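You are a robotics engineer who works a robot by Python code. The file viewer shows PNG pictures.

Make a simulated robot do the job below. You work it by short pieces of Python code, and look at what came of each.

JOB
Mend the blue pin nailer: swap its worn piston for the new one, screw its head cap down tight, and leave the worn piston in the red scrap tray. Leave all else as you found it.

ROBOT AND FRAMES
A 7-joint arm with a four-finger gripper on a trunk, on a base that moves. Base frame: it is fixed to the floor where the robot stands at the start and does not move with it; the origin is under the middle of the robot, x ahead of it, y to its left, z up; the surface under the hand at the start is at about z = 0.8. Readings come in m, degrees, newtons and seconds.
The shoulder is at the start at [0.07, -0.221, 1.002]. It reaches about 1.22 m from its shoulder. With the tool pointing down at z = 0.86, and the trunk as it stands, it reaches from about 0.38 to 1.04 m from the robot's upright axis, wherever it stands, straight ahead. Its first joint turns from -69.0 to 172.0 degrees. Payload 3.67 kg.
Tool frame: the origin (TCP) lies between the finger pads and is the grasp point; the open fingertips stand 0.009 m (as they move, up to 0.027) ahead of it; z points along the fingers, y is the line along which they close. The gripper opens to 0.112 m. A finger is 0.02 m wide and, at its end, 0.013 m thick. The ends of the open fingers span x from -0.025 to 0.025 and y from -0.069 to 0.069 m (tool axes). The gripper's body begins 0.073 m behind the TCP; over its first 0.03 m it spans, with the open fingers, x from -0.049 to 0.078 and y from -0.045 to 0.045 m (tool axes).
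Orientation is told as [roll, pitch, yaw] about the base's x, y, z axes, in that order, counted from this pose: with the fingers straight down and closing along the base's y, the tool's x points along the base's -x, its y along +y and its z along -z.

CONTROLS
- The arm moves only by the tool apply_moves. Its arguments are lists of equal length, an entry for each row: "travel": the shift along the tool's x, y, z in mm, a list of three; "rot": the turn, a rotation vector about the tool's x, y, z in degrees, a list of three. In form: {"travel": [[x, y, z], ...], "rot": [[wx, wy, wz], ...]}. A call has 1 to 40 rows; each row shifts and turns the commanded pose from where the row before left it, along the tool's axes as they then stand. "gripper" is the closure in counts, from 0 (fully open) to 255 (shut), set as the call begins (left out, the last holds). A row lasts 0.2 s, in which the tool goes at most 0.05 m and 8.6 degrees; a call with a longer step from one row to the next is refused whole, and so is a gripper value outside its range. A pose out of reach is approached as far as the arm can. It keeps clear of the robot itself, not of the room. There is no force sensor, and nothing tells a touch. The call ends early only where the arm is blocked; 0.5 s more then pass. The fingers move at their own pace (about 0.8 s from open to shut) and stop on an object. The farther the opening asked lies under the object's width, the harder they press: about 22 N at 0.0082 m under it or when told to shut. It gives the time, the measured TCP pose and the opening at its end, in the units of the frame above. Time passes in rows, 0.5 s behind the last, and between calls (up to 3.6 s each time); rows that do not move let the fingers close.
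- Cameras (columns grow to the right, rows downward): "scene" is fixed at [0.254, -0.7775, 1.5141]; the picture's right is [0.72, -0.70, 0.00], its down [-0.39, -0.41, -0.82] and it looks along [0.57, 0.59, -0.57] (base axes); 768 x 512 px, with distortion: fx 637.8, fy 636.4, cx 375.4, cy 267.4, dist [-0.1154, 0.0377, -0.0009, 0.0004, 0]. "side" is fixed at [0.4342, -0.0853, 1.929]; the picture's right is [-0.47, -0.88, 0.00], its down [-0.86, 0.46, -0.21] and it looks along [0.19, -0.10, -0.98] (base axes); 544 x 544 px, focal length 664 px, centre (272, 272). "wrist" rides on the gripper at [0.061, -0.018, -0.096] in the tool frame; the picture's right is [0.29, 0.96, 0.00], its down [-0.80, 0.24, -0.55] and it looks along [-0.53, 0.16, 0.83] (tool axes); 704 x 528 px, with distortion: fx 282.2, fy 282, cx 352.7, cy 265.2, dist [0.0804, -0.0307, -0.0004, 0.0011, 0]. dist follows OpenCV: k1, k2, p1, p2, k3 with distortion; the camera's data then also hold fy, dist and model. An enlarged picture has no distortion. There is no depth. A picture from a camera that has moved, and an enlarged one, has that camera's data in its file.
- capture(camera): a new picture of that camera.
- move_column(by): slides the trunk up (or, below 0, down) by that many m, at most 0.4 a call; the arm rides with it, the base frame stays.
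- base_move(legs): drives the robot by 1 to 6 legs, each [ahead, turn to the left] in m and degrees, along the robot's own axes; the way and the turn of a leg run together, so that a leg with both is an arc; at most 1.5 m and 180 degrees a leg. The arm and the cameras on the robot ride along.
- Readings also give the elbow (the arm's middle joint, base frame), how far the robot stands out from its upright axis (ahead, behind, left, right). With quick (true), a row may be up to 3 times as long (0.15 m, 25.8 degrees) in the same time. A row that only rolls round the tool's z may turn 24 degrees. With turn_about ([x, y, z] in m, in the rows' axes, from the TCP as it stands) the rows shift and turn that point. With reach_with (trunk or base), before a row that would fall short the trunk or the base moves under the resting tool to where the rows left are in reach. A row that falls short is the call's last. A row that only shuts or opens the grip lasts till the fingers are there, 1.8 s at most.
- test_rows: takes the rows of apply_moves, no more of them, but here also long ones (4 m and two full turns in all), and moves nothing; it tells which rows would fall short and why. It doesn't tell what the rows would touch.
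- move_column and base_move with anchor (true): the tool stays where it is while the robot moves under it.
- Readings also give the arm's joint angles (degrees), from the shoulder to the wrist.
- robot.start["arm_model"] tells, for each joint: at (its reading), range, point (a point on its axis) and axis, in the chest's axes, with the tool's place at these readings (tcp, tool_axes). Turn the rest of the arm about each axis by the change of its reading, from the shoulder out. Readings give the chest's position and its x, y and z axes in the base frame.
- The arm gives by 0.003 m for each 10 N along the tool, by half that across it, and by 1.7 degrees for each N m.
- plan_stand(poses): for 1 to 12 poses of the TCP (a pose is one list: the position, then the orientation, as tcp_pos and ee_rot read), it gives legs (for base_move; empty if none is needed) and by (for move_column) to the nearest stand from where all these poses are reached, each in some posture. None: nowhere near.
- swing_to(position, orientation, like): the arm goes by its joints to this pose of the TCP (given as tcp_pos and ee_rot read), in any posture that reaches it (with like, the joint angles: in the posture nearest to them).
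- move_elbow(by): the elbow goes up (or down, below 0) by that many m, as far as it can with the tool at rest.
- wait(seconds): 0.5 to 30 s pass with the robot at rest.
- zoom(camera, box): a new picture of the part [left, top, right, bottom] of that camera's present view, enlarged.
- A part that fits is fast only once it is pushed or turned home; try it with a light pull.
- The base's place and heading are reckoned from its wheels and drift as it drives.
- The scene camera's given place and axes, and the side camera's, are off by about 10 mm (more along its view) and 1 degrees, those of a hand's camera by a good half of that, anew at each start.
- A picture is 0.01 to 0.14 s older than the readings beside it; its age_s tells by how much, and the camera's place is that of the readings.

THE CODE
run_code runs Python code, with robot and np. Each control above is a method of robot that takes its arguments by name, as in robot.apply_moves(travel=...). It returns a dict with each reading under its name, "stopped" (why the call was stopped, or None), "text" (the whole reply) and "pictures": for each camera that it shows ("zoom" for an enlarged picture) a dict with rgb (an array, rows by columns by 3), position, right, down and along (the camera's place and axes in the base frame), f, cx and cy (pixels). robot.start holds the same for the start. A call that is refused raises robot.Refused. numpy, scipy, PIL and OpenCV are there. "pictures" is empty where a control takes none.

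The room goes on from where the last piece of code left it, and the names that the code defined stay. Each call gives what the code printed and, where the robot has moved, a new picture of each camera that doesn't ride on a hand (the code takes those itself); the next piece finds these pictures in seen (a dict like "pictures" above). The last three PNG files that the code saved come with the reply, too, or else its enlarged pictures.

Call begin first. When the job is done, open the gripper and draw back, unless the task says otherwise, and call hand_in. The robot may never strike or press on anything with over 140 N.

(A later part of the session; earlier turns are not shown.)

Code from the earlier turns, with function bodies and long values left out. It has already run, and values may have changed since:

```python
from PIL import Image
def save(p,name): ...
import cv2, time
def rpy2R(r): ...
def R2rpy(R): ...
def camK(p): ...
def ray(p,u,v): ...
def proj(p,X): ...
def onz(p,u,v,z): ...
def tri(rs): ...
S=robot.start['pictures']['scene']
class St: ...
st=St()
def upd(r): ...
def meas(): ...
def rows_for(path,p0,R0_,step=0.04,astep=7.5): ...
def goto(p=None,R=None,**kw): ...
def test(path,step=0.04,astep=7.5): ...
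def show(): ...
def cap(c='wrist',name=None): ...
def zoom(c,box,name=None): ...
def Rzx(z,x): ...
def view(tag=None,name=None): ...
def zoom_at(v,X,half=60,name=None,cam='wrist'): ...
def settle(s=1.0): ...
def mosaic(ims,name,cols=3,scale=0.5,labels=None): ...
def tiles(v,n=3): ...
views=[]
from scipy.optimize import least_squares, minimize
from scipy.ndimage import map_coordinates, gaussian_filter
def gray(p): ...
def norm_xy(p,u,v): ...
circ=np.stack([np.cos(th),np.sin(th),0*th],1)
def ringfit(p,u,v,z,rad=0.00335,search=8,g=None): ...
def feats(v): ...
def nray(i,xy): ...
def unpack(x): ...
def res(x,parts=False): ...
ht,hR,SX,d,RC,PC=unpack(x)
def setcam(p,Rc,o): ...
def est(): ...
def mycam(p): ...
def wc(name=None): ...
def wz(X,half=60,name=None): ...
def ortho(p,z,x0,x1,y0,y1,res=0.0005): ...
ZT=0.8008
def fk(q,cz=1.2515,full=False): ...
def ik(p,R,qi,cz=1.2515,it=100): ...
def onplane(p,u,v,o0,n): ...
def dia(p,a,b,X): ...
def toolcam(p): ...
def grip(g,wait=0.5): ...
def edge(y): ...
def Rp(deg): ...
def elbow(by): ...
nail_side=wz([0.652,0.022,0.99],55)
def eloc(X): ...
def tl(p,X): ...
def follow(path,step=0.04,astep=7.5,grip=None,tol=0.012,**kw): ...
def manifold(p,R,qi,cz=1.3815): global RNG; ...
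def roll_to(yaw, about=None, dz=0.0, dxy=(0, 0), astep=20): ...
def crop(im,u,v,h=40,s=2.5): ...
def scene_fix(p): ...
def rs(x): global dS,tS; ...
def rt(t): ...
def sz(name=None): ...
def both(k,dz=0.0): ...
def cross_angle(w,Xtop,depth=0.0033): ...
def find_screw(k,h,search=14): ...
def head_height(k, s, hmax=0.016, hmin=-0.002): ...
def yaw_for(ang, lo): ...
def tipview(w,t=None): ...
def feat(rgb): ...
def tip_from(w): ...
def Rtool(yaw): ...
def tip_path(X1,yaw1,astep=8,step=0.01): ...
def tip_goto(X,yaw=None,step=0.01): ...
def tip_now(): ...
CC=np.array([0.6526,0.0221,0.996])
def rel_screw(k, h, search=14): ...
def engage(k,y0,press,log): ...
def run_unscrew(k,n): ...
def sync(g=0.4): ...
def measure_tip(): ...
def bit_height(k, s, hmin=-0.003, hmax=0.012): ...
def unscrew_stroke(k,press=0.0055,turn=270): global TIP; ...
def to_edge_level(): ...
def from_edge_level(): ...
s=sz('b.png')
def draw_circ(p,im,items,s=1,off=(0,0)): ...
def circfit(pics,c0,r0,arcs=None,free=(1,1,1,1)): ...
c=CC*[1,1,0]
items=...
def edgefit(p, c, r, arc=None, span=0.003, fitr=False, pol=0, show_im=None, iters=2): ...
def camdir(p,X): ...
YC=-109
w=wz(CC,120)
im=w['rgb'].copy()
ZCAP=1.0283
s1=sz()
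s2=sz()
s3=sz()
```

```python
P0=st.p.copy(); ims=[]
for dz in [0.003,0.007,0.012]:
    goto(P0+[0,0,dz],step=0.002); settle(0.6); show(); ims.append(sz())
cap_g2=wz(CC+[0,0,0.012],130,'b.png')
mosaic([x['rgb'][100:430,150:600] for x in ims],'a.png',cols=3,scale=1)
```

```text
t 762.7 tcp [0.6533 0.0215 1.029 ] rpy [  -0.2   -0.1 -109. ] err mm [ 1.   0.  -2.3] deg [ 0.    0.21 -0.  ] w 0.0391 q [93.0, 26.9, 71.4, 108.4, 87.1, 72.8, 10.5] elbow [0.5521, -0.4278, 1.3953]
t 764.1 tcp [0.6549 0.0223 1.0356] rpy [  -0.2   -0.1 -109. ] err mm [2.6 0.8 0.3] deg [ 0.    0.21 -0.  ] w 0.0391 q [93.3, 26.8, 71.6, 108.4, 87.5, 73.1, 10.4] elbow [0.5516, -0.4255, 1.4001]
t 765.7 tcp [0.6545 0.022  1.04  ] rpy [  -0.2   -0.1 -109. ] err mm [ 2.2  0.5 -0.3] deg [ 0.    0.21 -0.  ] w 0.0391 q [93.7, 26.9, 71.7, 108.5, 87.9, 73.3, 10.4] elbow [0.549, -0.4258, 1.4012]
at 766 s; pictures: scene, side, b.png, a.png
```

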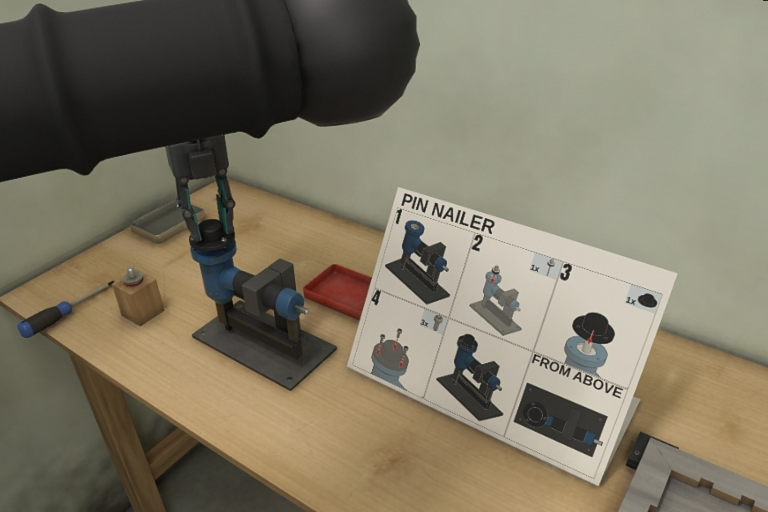

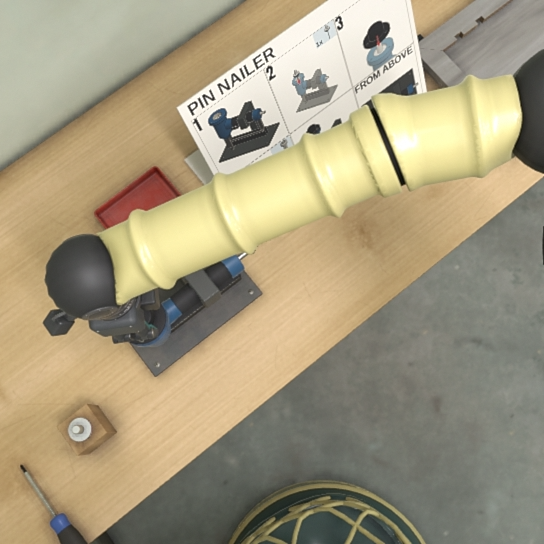

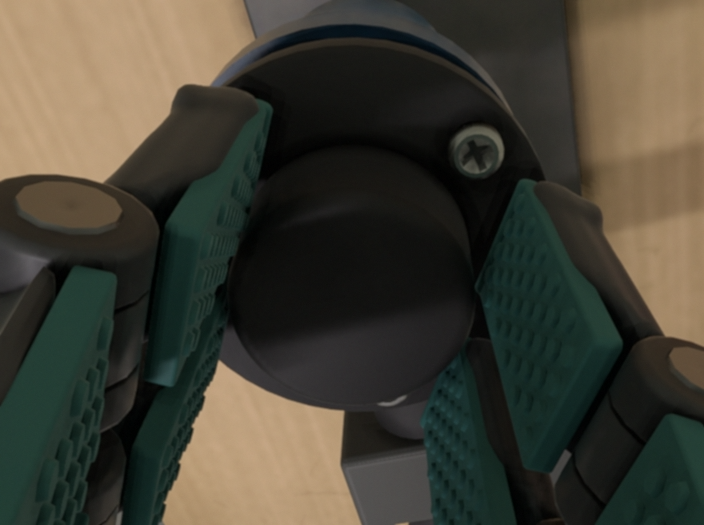

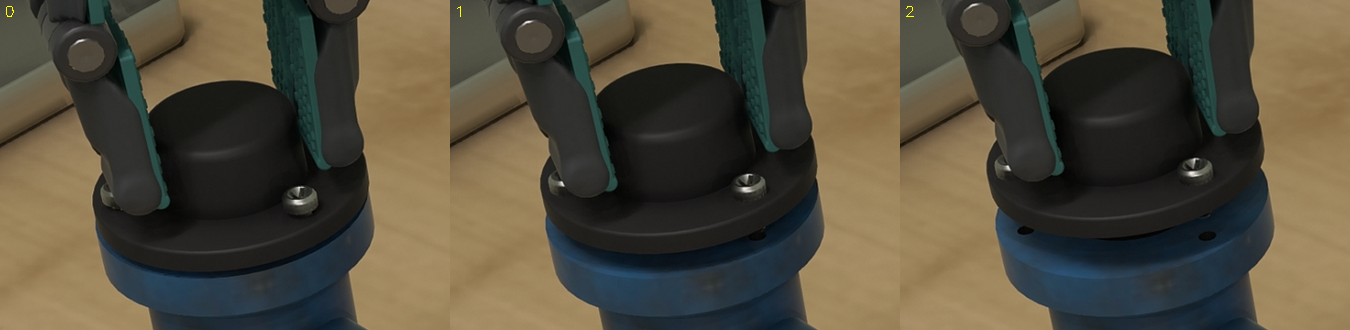

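```python
cap_lift_ims=ims
goto(P0+[0,0,0.04],step=0.006); settle(0.6); s_open=sz('a.png')
goto(P0+[0,0,0.07],step=0.015)
CAPSPOT=np.array([0.70,0.235])
goto([CAPSPOT[0],CAPSPOT[1],1.08],step=0.025)
goto([CAPSPOT[0],CAPSPOT[1],ZT+(ZCAP-0.9858)+0.02],step=0.025); settle(); show()
s_open2=sz('b.png')
us=proj(scene_fix(S),[CAPSPOT[0],CAPSPOT[1],0.83])[0]; print(us)
boxc=[us[0]-64,us[1]-43,us[0]+64,us[1]+42]
s=scene_fix(zoom('scene',boxc,'c.png'))
```

```text
t 774.2 tcp [0.7028 0.2352 0.8633] rpy [  -0.2   -0.1 -109. ] err mm [2.8 0.2 0. ] deg [ 0.    0.21 -0.  ] w 0.0391 q [80.3, 0.0, 68.0, 75.9, 85.5, 66.5, 7.7] elbow [0.5778, -0.1887, 1.2809]
[188.1765 261.8861]
at 774 s; pictures: scene, side, a.png, b.png, c.png
```

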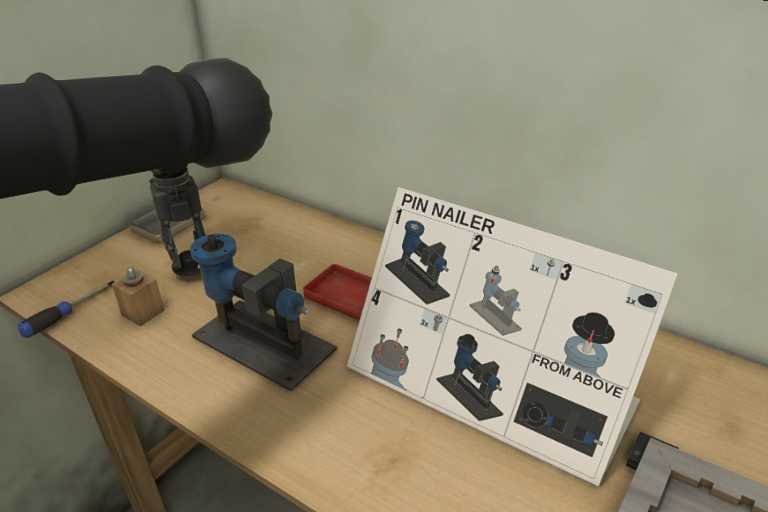

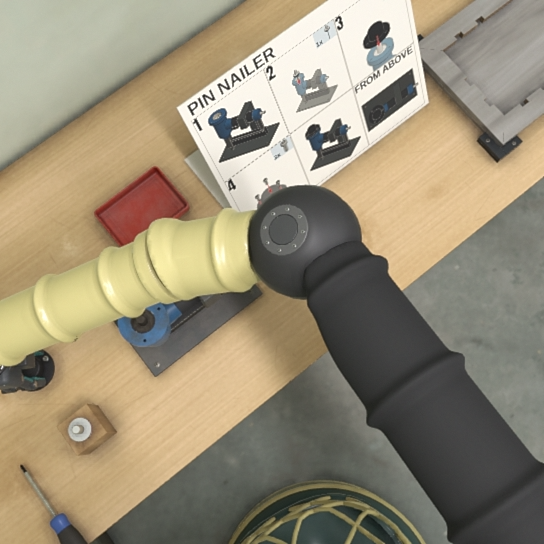

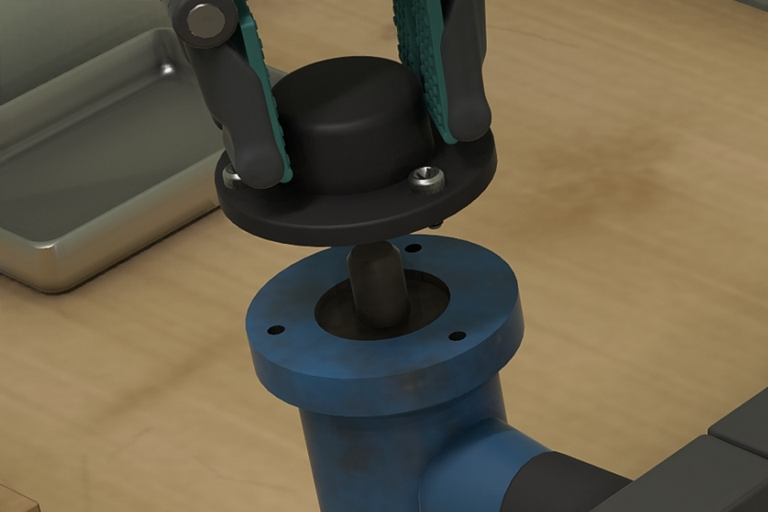

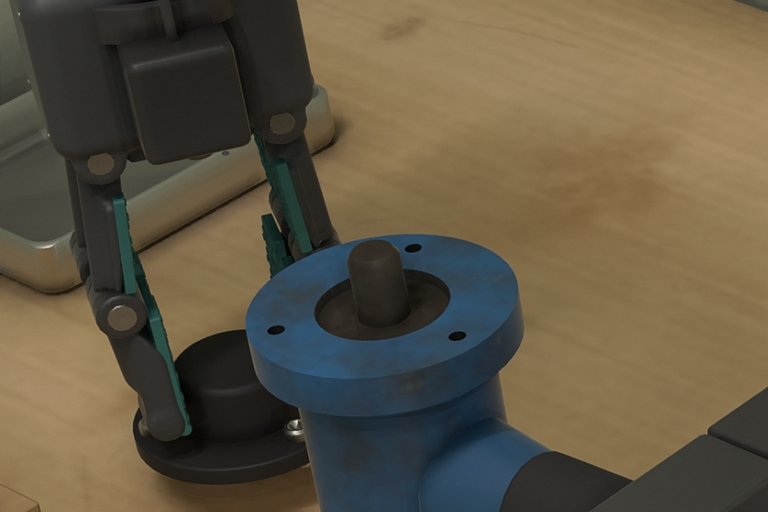

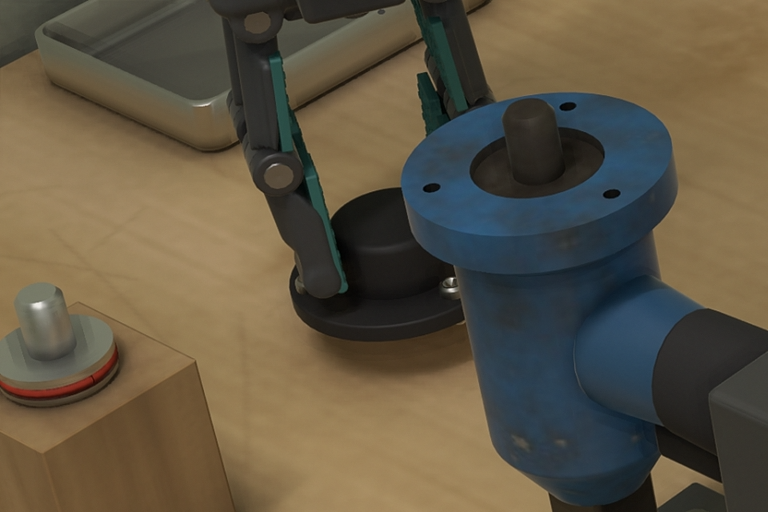

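```python
CAPSPOT=np.array([0.675,0.255]); zc=ZT+(ZCAP-0.9858)
goto([CAPSPOT[0],CAPSPOT[1],zc+0.02],step=0.01)
us=proj(scene_fix(S),[CAPSPOT[0],CAPSPOT[1],0.82])[0]; boxc=[us[0]-64,us[1]-43,us[0]+64,us[1]+42]
def szc(name=None): return scene_fix(zoom('scene',boxc,name))
ims=[];ws=[]
for dz in [0.009,0.004,0.001,-0.0005]:
    goto([CAPSPOT[0],CAPSPOT[1],zc+dz],step=0.002); settle(0.6); show(); ims.append(szc()['rgb'][130:390,230:540]); ws.append(wz(st.p-[0,0,0.0323],130))
mosaic(ims,'a.png',cols=4,scale=1.1); mosaic(ws,'b.png',cols=2,scale=0.8)
```

```text
t 777.5 tcp [0.6766 0.2562 0.8511] rpy [  -0.2   -0.1 -109. ] err mm [ 1.6  1.2 -1.2] deg [ 0.    0.21 -0.  ] w 0.0391 q [79.6, -1.8, 67.3, 76.6, 84.5, 66.1, 10.6] elbow [0.5768, -0.1738, 1.2716]
t 779.0 tcp [0.6765 0.2567 0.8483] rpy [  -0.2   -0.1 -109. ] err mm [1.5 1.7 1. ] deg [ 0.    0.21 -0.  ] w 0.0391 q [79.3, -2.0, 67.1, 76.2, 84.4, 65.9, 10.5] elbow [0.5779, -0.1675, 1.2711]
t 780.3 tcp [0.6758 0.2565 0.8451] rpy [  -0.2    0.  -109. ] err mm [0.8 1.5 0.8] deg [ 0.1   0.18 -0.  ] w 0.0391 q [79.1, -2.0, 67.0, 76.1, 84.3, 65.7, 10.4] elbow [0.5762, -0.1691, 1.2699]
t 781.3 tcp [0.6758 0.2564 0.845 ] rpy [  -0.2    0.  -109. ] err mm [0.8 1.4 2.2] deg [ 0.1   0.18 -0.  ] w 0.0391 q [79.1, -2.0, 67.0, 76.1, 84.3, 65.6, 10.5] elbow [0.5772, -0.1689, 1.2661]
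at 781 s; pictures: scene, side, a.png, b.png
```

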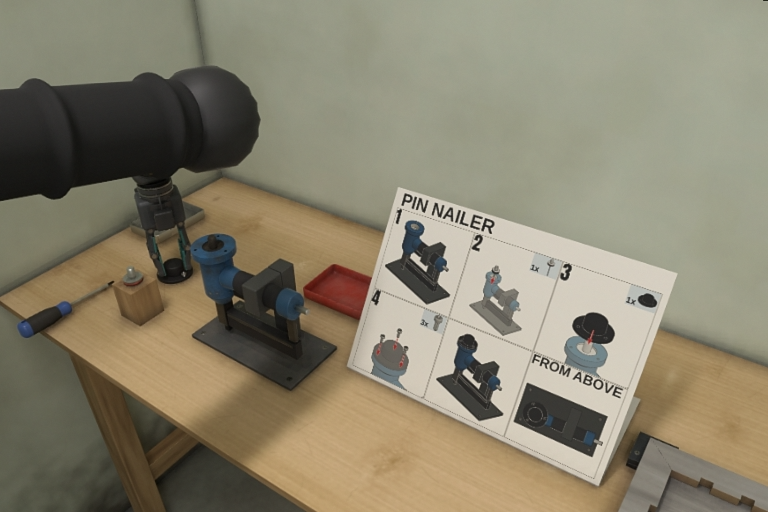

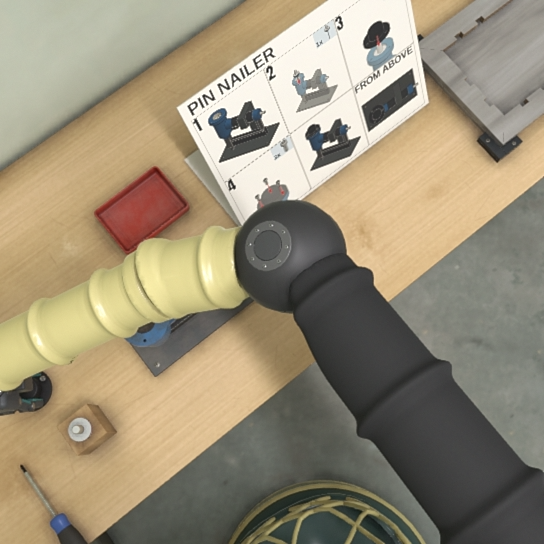

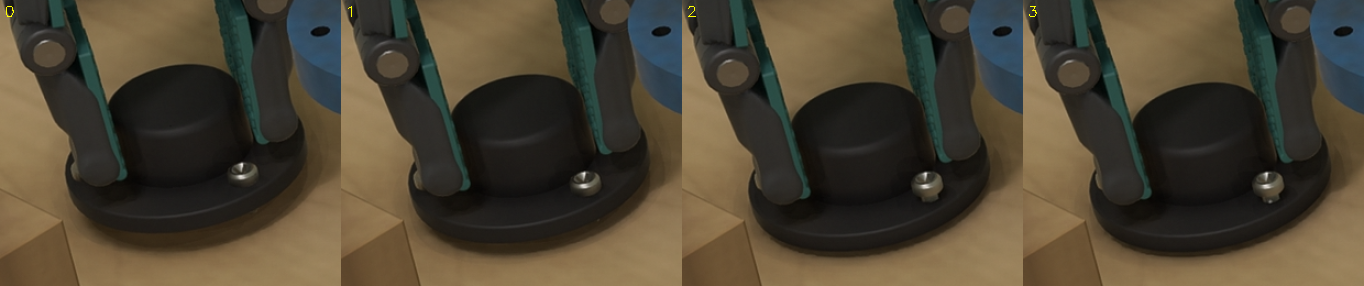

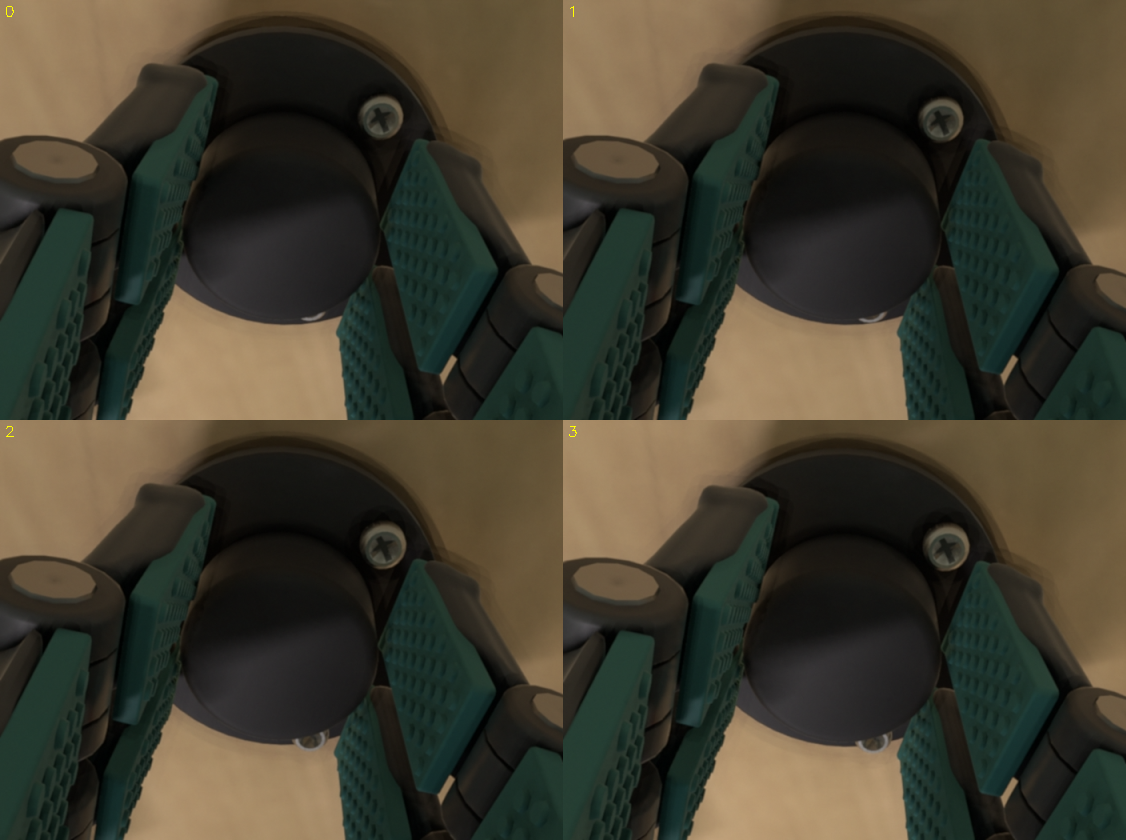

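```python
a=szc()
goto(st.p-[0,0,0.002],step=0.002); settle(0.6); show(); b=szc()
def shift(a,b,box):
    A=gray(a)[box[1]:box[3],box[0]:box[2]].astype(np.float32); B=gray(b).astype(np.float32)[box[1]-15:box[3]+15,box[0]-15:box[2]+15]
    R=cv2.matchTemplate(B,A,cv2.TM_CCOEFF_NORMED); j,i=np.unravel_index(R.argmax(),R.shape); j=min(max(j,1),29); i=min(max(i,1),29)
    sp=lambda a,b,c_:(a-c_)/(2*(a-2*b+c_))
    return round(float(i+sp(R[j,i-1],R[j,i],R[j,i+1])-15),2),round(float(j+sp(R[j-1,i],R[j,i],R[j+1,i])-15),2),round(float(R.max()),2)
print(shift(a,b,(340,190,420,240)),shift(a,b,(310,320,440,375)))
mosaic([a['rgb'][130:390,230:540],b['rgb'][130:390,230:540]],'a.png',cols=2,scale=2)
```

```text
t 782.3 tcp [0.6757 0.2564 0.845 ] rpy [  -0.1    0.  -109. ] err mm [0.7 1.4 4.2] deg [ 0.07  0.08 -0.  ] w 0.0391 q [79.1, -2.0, 67.0, 76.1, 84.2, 65.6, 10.5] elbow [0.5766, -0.1709, 1.2663]
(0.07, 0.02, 1.0) (0.02, 0.07, 1.0)
at 782 s; pictures: scene, side, a.png
```

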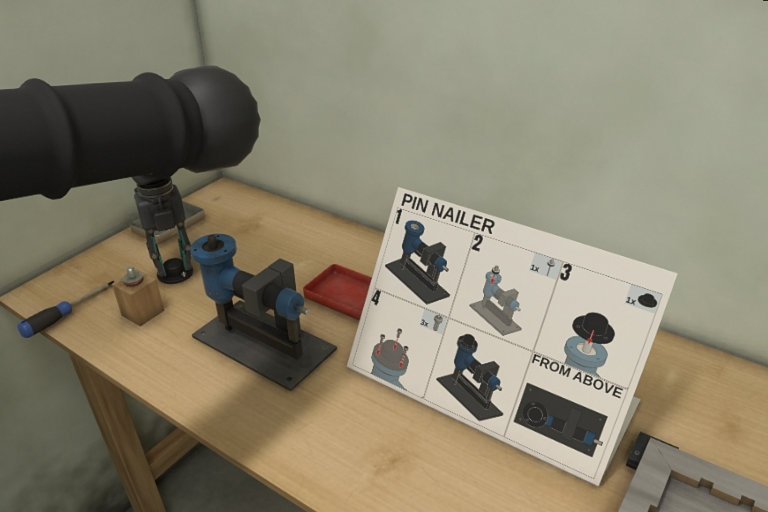

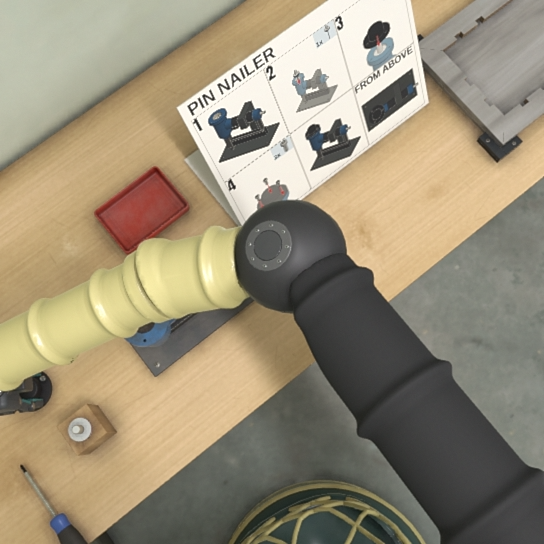

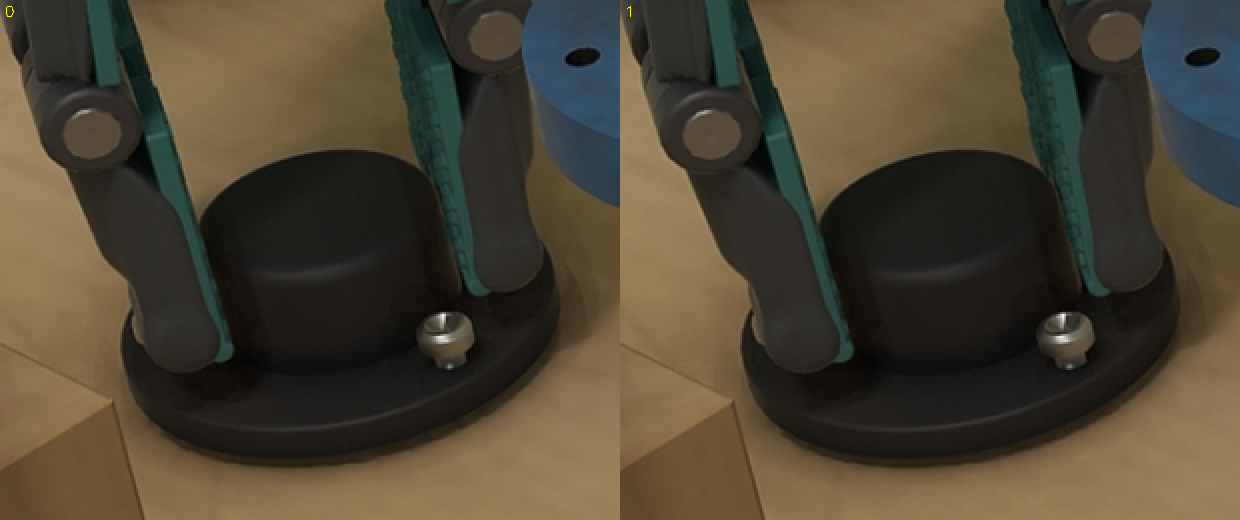

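```python
goto(st.p+[0,0,0.0033],step=0.002); settle(0.5); show(); cap_table_pose=(st.p.copy(),st.R.copy(),meas())
print(grip(150,0.8)); c=szc(); print(shift(b,c,(340,190,420,240)),shift(b,c,(310,320,440,375)))
grip(130); goto(st.p+[0,0,0.025],step=0.008); settle(0.5); cap_t1=wz([CAPSPOT[0],CAPSPOT[1],0.807],120)
goto(st.p+[0,0,0.2]); d=szc()
goto([CC[0]+0.012,CC[1]+0.04,1.12]); settle(); show(); sync(0.5)
o1=wz([CC[0],CC[1],0.986],70)
mosaic([c['rgb'][130:390,230:540],d['rgb'][130:390,230:540]],'a.png',cols=2,scale=2); mosaic([cap_t1,o1],'b.png',cols=2,scale=1)
```

```text
t 783.4 tcp [0.6757 0.2563 0.845 ] rpy [  -0.2   -0.1 -109. ] err mm [0.7 1.3 0.9] deg [ 0.    0.21 -0.  ] w 0.0391 q [79.2, -2.0, 67.0, 76.1, 84.3, 65.7, 10.5] elbow [0.5766, -0.1709, 1.2663]
0.0464
(0.55, -0.02, 1.0) (-0.24, 0.42, 0.99)
t 792.2 tcp [0.6647 0.063  1.1218] rpy [  -0.2   -0.1 -109. ] err mm [0.1 0.9 1.8] deg [ 0.    0.21 -0.  ] w 0.0545 q [98.1, 23.5, 76.3, 105.9, 94.5, 78.0, 10.1] elbow [0.5591, -0.395, 1.4389]
at 792 s; pictures: scene, side, a.png, b.png
```

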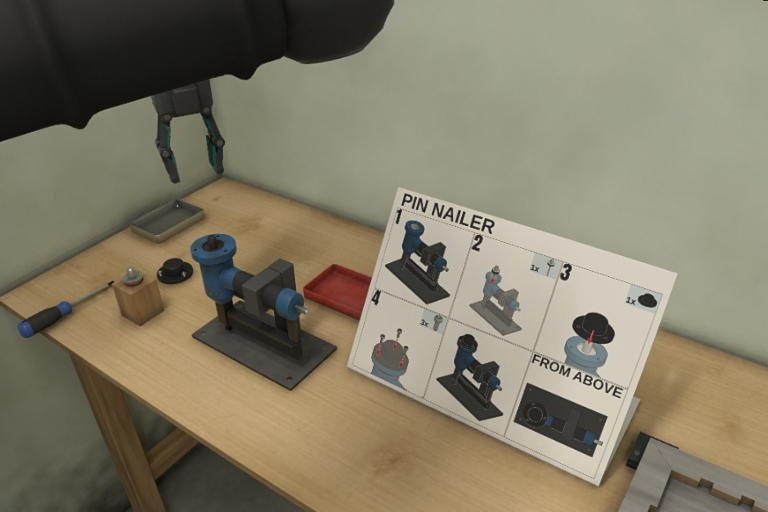

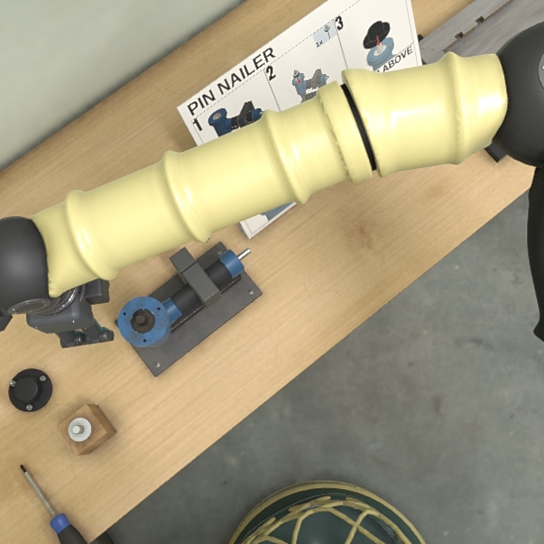

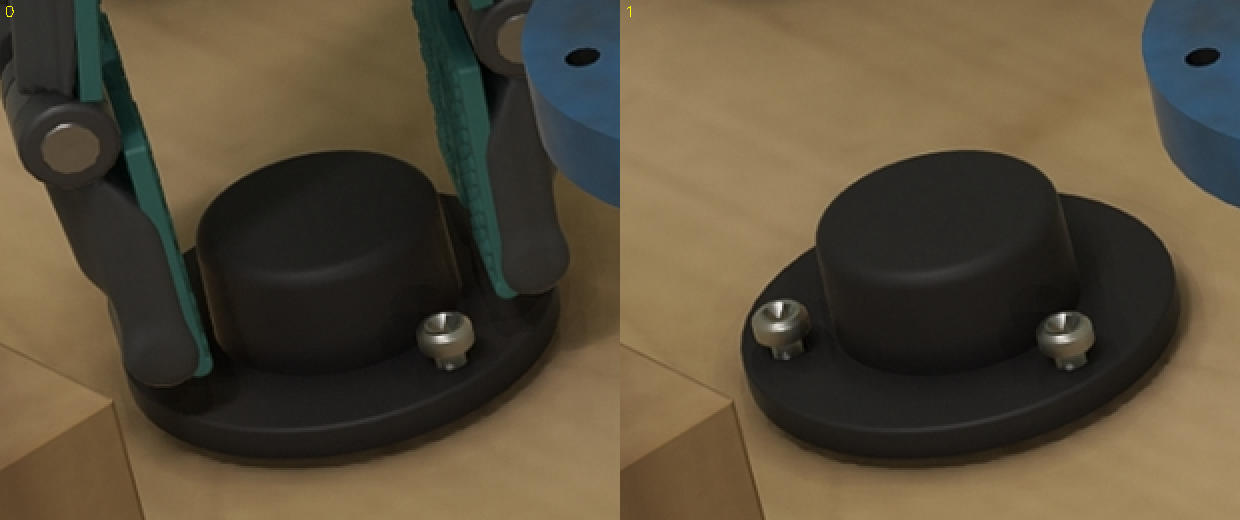

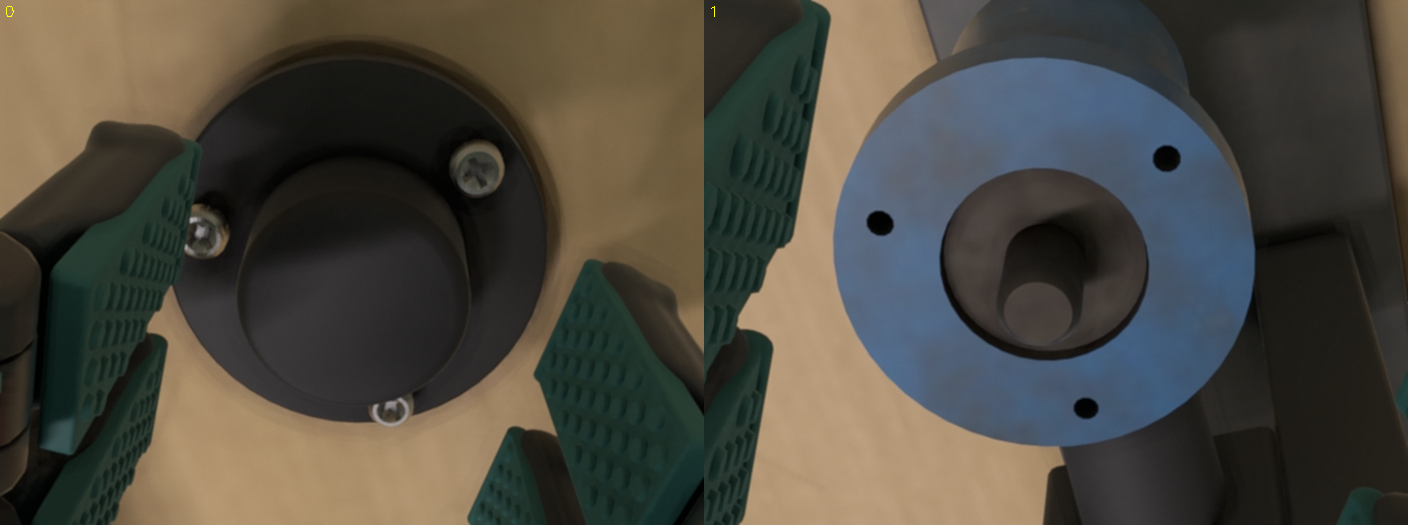

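```python
ZF=0.9858
im=o1['rgb'].copy()
holes={}
for k in 'ABC':
    c,r,q=edgefit(o1,[SX[k][0],SX[k][1],ZF],0.0023,None,span=0.002,fitr=True,pol=1,show_im=im); holes[k]=c; print(k,(c-SX[k])*1000,r,q)
print('bore',edgefit(o1,[CC[0],CC[1],ZF],0.018,None,span=0.003,fitr=True,pol=1,show_im=im))
print('outer',edgefit(o1,[CC[0],CC[1],ZF],0.036,None,span=0.003,fitr=True,pol=0,show_im=im))
Xt,err=tri([ray(o1,334,314),ray(s_open2,374,250)]); print(Xt,err)
for z in (1.002,1.004): print('top',edgefit(o1,[CC[0],CC[1],z],0.0053,None,span=0.002,fitr=True,pol=-1,show_im=im))
Image.fromarray(im).save('a.png')
c=CC*[1,1,0]
im=cv2.resize(s_open2['rgb'][220:390,290:480],None,fx=4,fy=4,interpolation=cv2.INTER_CUBIC)
Image.fromarray(draw_circ(s_open2,im,[(c+[0,0,1.003],0.0053,(255,0,0)),(c+[0,0,ZF],0.018,(255,255,0)),(c+[0,0,0.981],0.007,(0,255,0))],4,(290-3/8,220-3/8))).save('b.png')
```

```text
A [ -2.0326  -1.2881 -10.1518] 0.0020949355002554794 1.0
B [ -1.9421  -1.406  -10.1838] 0.0020662538003534585 1.0
C [ -1.8364  -1.1912 -10.1906] 0.002138970859675327 1.0
bore (array([0.6506, 0.0209, 0.9858]), np.float64(0.017901665872709083), np.float64(1.0))
outer (array([0.6507, 0.0208, 0.9858]), np.float64(0.036129951629000984), np.float64(0.9166666666666666))
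[0.6514 0.0209 1.0039] [np.float64(0.0006374465923694966), np.float64(0.0006374465923694418)]
top (array([0.6506, 0.0204, 1.002 ]), np.float64(0.005567269193234018), np.float64(0.8))
top (array([0.6508, 0.0214, 1.004 ]), np.float64(0.0055310929550228686), np.float64(0.75))
at 792 s; pictures: a.png, b.png
```

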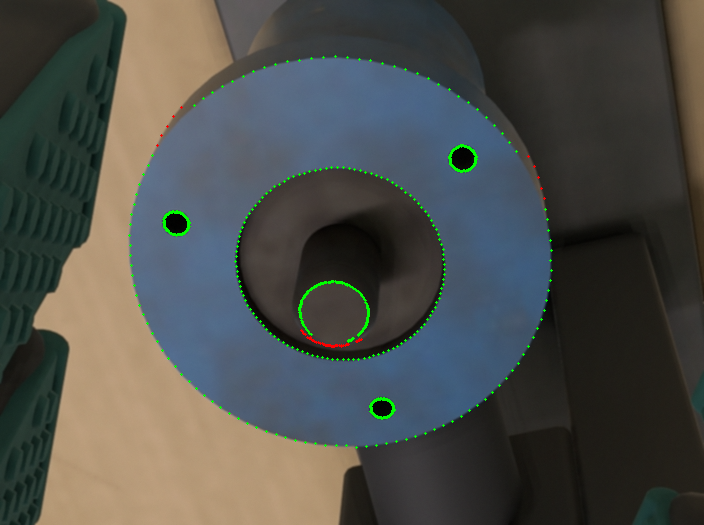

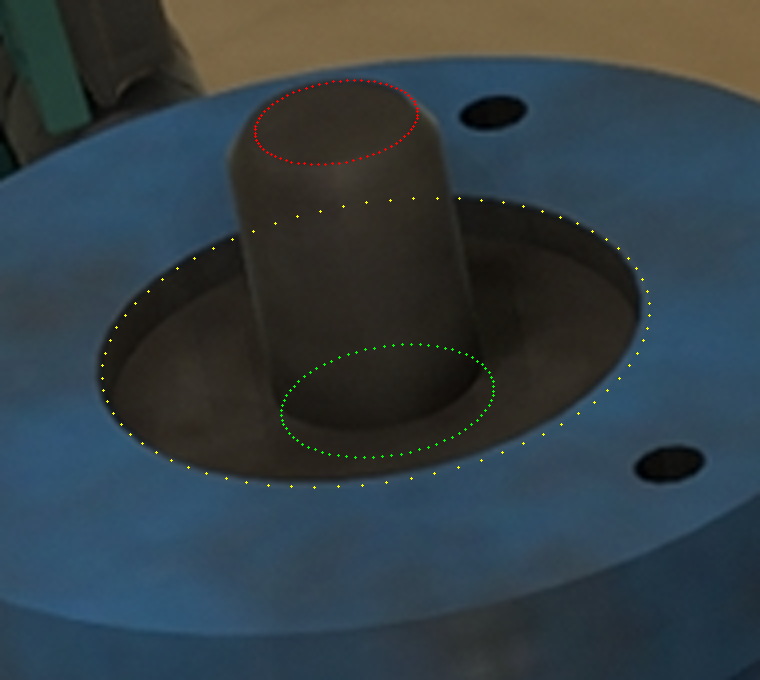

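```python
def face_center(w,im=None):
    cs=[]
    c0,r,q=edgefit(w,[CC[0],CC[1],ZF],0.0179,None,span=0.004,pol=1,show_im=im)
    return c0,q
def center_on(fn,z,tool_xy=(0,0),tol=0.0004,n=4,gain=0.9):
    # fn(w)->(centre,quality): move so that the tool point (tool_xy, on the tool's axis) is over the centre
    for i in range(n):
        w=fn('pic'); c,q=fn(w); t=tl(w,c)*1e-3; d=w['R']@np.array([t[0]-tool_xy[0],t[1]-tool_xy[1],0]); d[2]=0
        print('  off',(d[:2]*1000).round(2),'q',round(q,2),'depth',round(t[2]*1000,1))
        if np.linalg.norm(d)<tol or i==n-1: return w,c
        goto(st.p+d*gain); settle(0.6)
def f_face(w): return wz([CC[0],CC[1],ZF],110) if isinstance(w,str) else face_center(w)
grip(150); goto([CC[0]-0.001,CC[1]-0.001,1.04],step=0.02); settle(); show()
w,c=center_on(f_face,1.04)
goto([st.p[0],st.p[1],1.0152],step=0.006); settle(); show()
w,c=center_on(f_face,1.0152); im=w['rgb'].copy(); face_center(w,im); Image.fromarray(im).save('a.png'); s=sz('b.png'); show()
```

```text
t 796.6 tcp [0.6516 0.0191 1.0393] rpy [  -0.2   -0.1 -109. ] err mm [ 0.  -2.  -0.7] deg [ 0.    0.15 -0.  ] w 0.0463 q [93.4, 27.2, 71.9, 108.9, 87.6, 73.4, 10.5] elbow [0.5474, -0.4286, 1.401]
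  off [0.9  0.47] q 1.0 depth 53.8
  off [-0.64 -0.44] q 1.0 depth 54.2
  off [-0.69 -0.4 ] q 1.0 depth 54.2
  off [-0.16  0.92] q 1.0 depth 53.5
t 802.0 tcp [0.6528 0.0195 1.0158] rpy [  -0.2   -0.1 -109. ] err mm [ 1.5854 -1.2701  0.6   ] deg [ 0.    0.15 -0.  ] w 0.0463 q [92.0, 26.8, 70.7, 108.0, 86.0, 71.9, 10.5] elbow [0.5511, -0.4213, 1.3895]
  off [-0.48  0.75] q 0.99 depth 29.7
  off [0.23 0.14] q 0.99 depth 29.5
t 803.1 tcp [0.6531 0.0217 1.0154] rpy [  -0.2   -0.1 -109. ] err mm [2.319  0.2575 0.2   ] deg [ 0.    0.15 -0.  ] w 0.0463 q [92.0, 26.7, 70.7, 108.0, 86.0, 71.9, 10.6] elbow [0.5511, -0.4213, 1.3895]
at 803 s; pictures: scene, side, a.png, b.png
```

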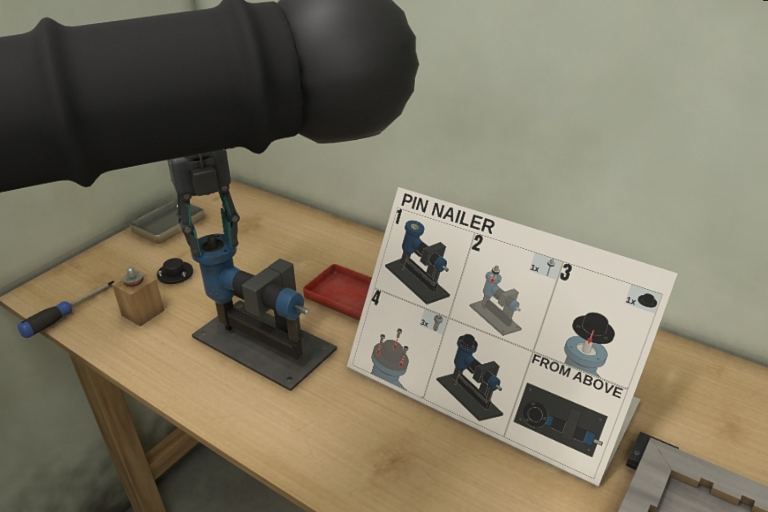

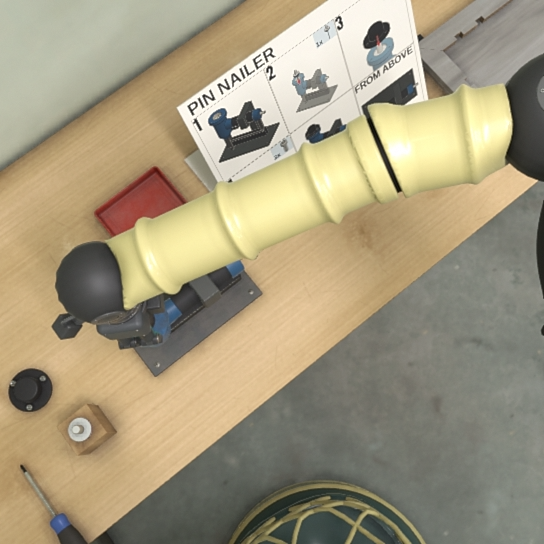

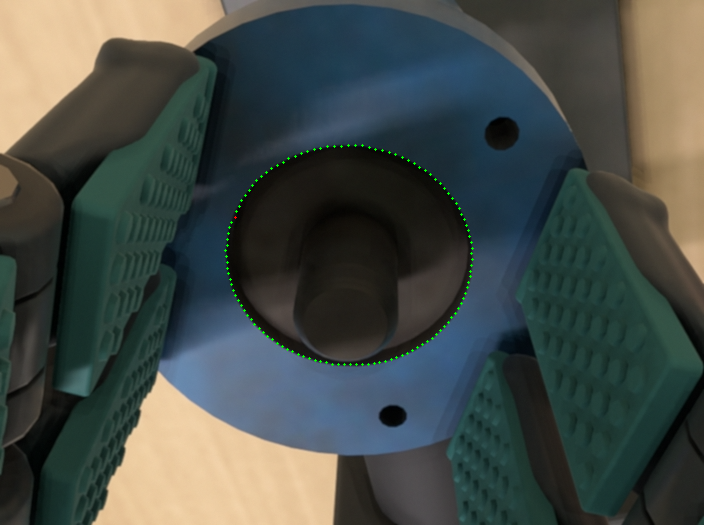

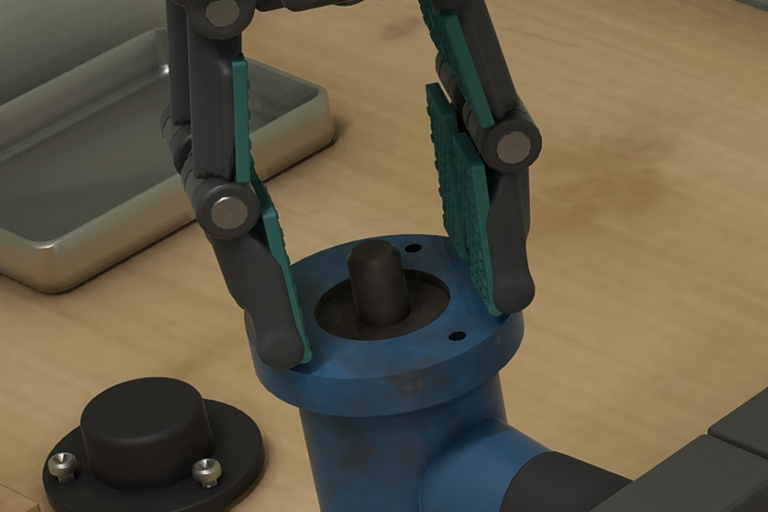

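```python
print(grip(215)); print(grip(255,0.8)); show()
pw0=wz([CC[0],CC[1],ZF],110); s0_=sz(); PW=st.p.copy(); ims=[s0_]
for dz in [0.006,0.02]:
    goto(PW+[0,0,dz],step=0.003); settle(0.6); show(); ims.append(sz())
pw1=wz(st.p-[0,0,0.03],110)
mosaic([x['rgb'][100:430,150:600] for x in ims],'a.png',cols=3,scale=1); mosaic([pw0,pw1],'b.png',cols=2,scale=1)
```

```text
0.0176
0.0087
t 805.6 tcp [0.653  0.0219 1.0135] rpy [   0.1   -0.1 -109. ] err mm [ 2.219   0.4575 -1.7   ] deg [-0.09 -0.14  0.  ] w 0.0087 q [92.0, 26.6, 70.6, 108.0, 85.8, 72.0, 10.8] elbow [0.5495, -0.4247, 1.389]
t 806.9 tcp [0.6511 0.0216 1.02  ] rpy [   0.2   -0.1 -109. ] err mm [ 0.319   0.1575 -1.2   ] deg [-0.13 -0.23  0.  ] w 0.0087 q [92.5, 26.7, 70.7, 108.4, 86.1, 72.2, 11.0] elbow [0.5501, -0.4242, 1.3889]
t 808.8 tcp [0.6501 0.0216 1.0359] rpy [   0.1   -0.1 -109. ] err mm [-0.681   0.1575  0.7   ] deg [-0.09 -0.14  0.  ] w 0.0087 q [93.5, 26.9, 71.2, 108.9, 87.3, 72.9, 10.9] elbow [0.5469, -0.425, 1.4021]
at 809 s; pictures: scene, side, a.png, b.png
```

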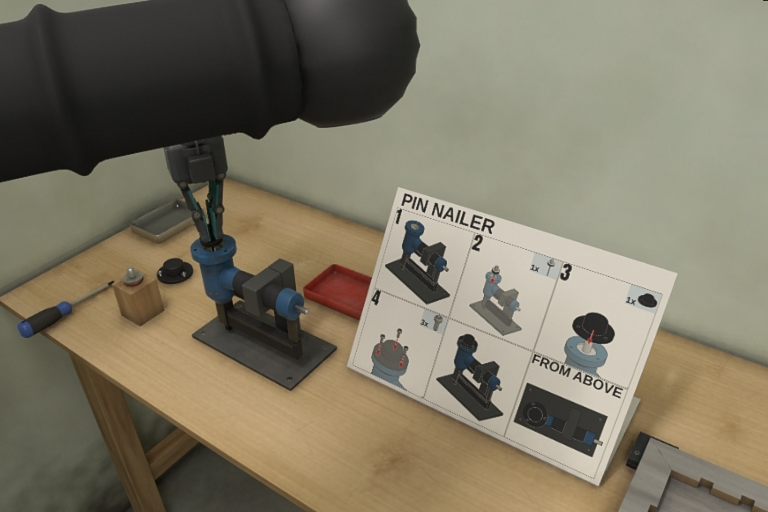

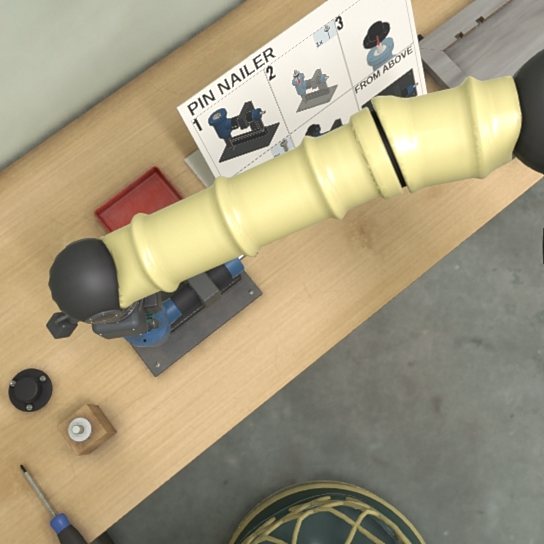

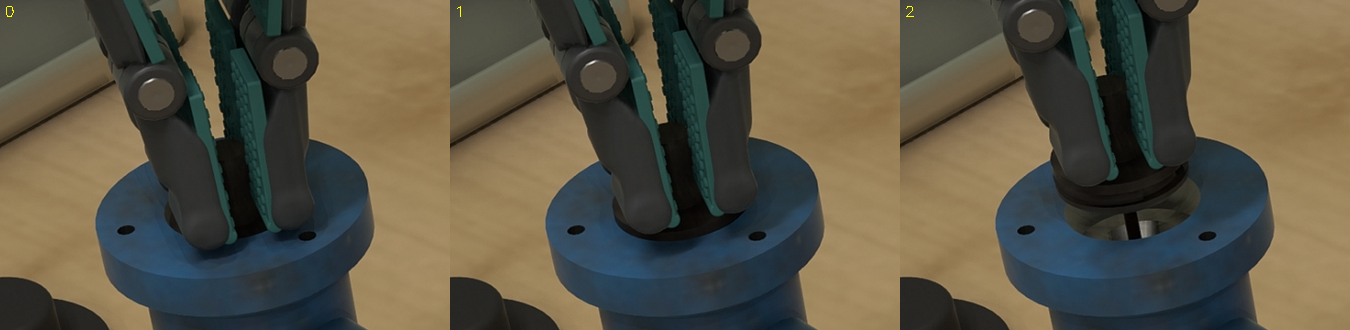

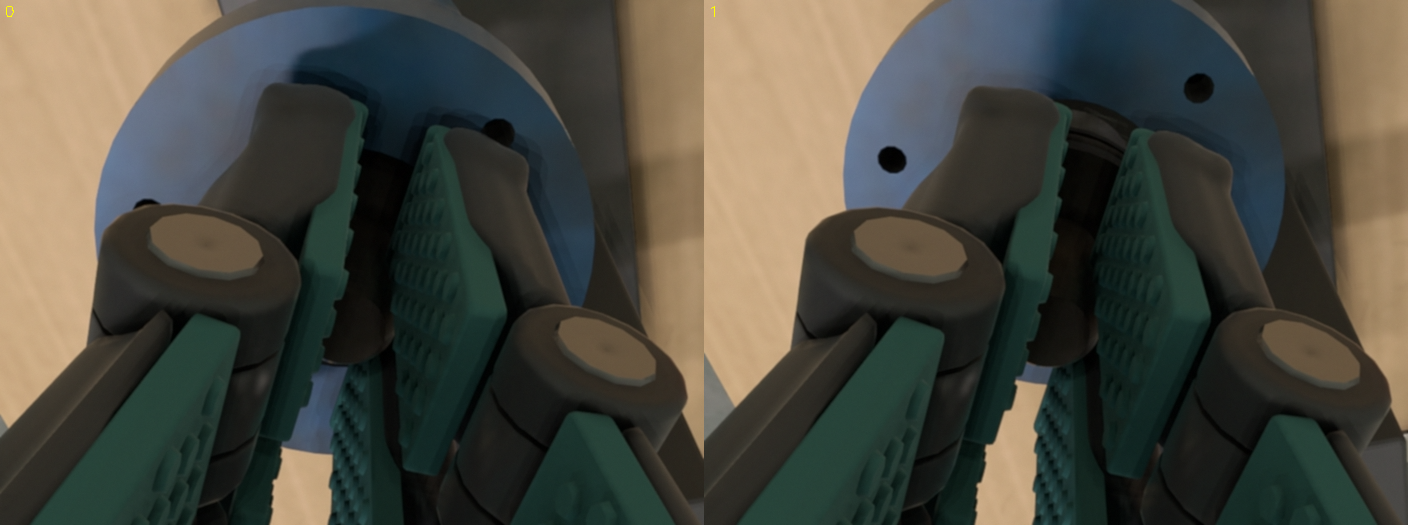

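```python
def szt(name=None): return scene_fix(zoom('scene',[130,155,290,262],name))
goto(PW+[0,0,0.07],step=0.006); settle(0.6); a=szt()
goto(PW+[0,0,0.11],step=0.006); settle(0.6); show(); b=szt('a.png'); worn_hang=b; worn_pose=est()
w=wz([CC[0],CC[1],ZF],70,'b.png'); worn_w=w
save(a,'c.png')
```

```text
t 813.9 tcp [0.6514 0.0212 1.1238] rpy [   0.1   -0.1 -109. ] err mm [ 0.619  -0.2425 -1.4   ] deg [-0.09 -0.14  0.  ] w 0.0085 q [98.8, 28.2, 75.1, 110.6, 93.5, 77.4, 10.0] elbow [0.5411, -0.4357, 1.4487]
at 814 s; pictures: scene, side, a.png, b.png, c.png
```

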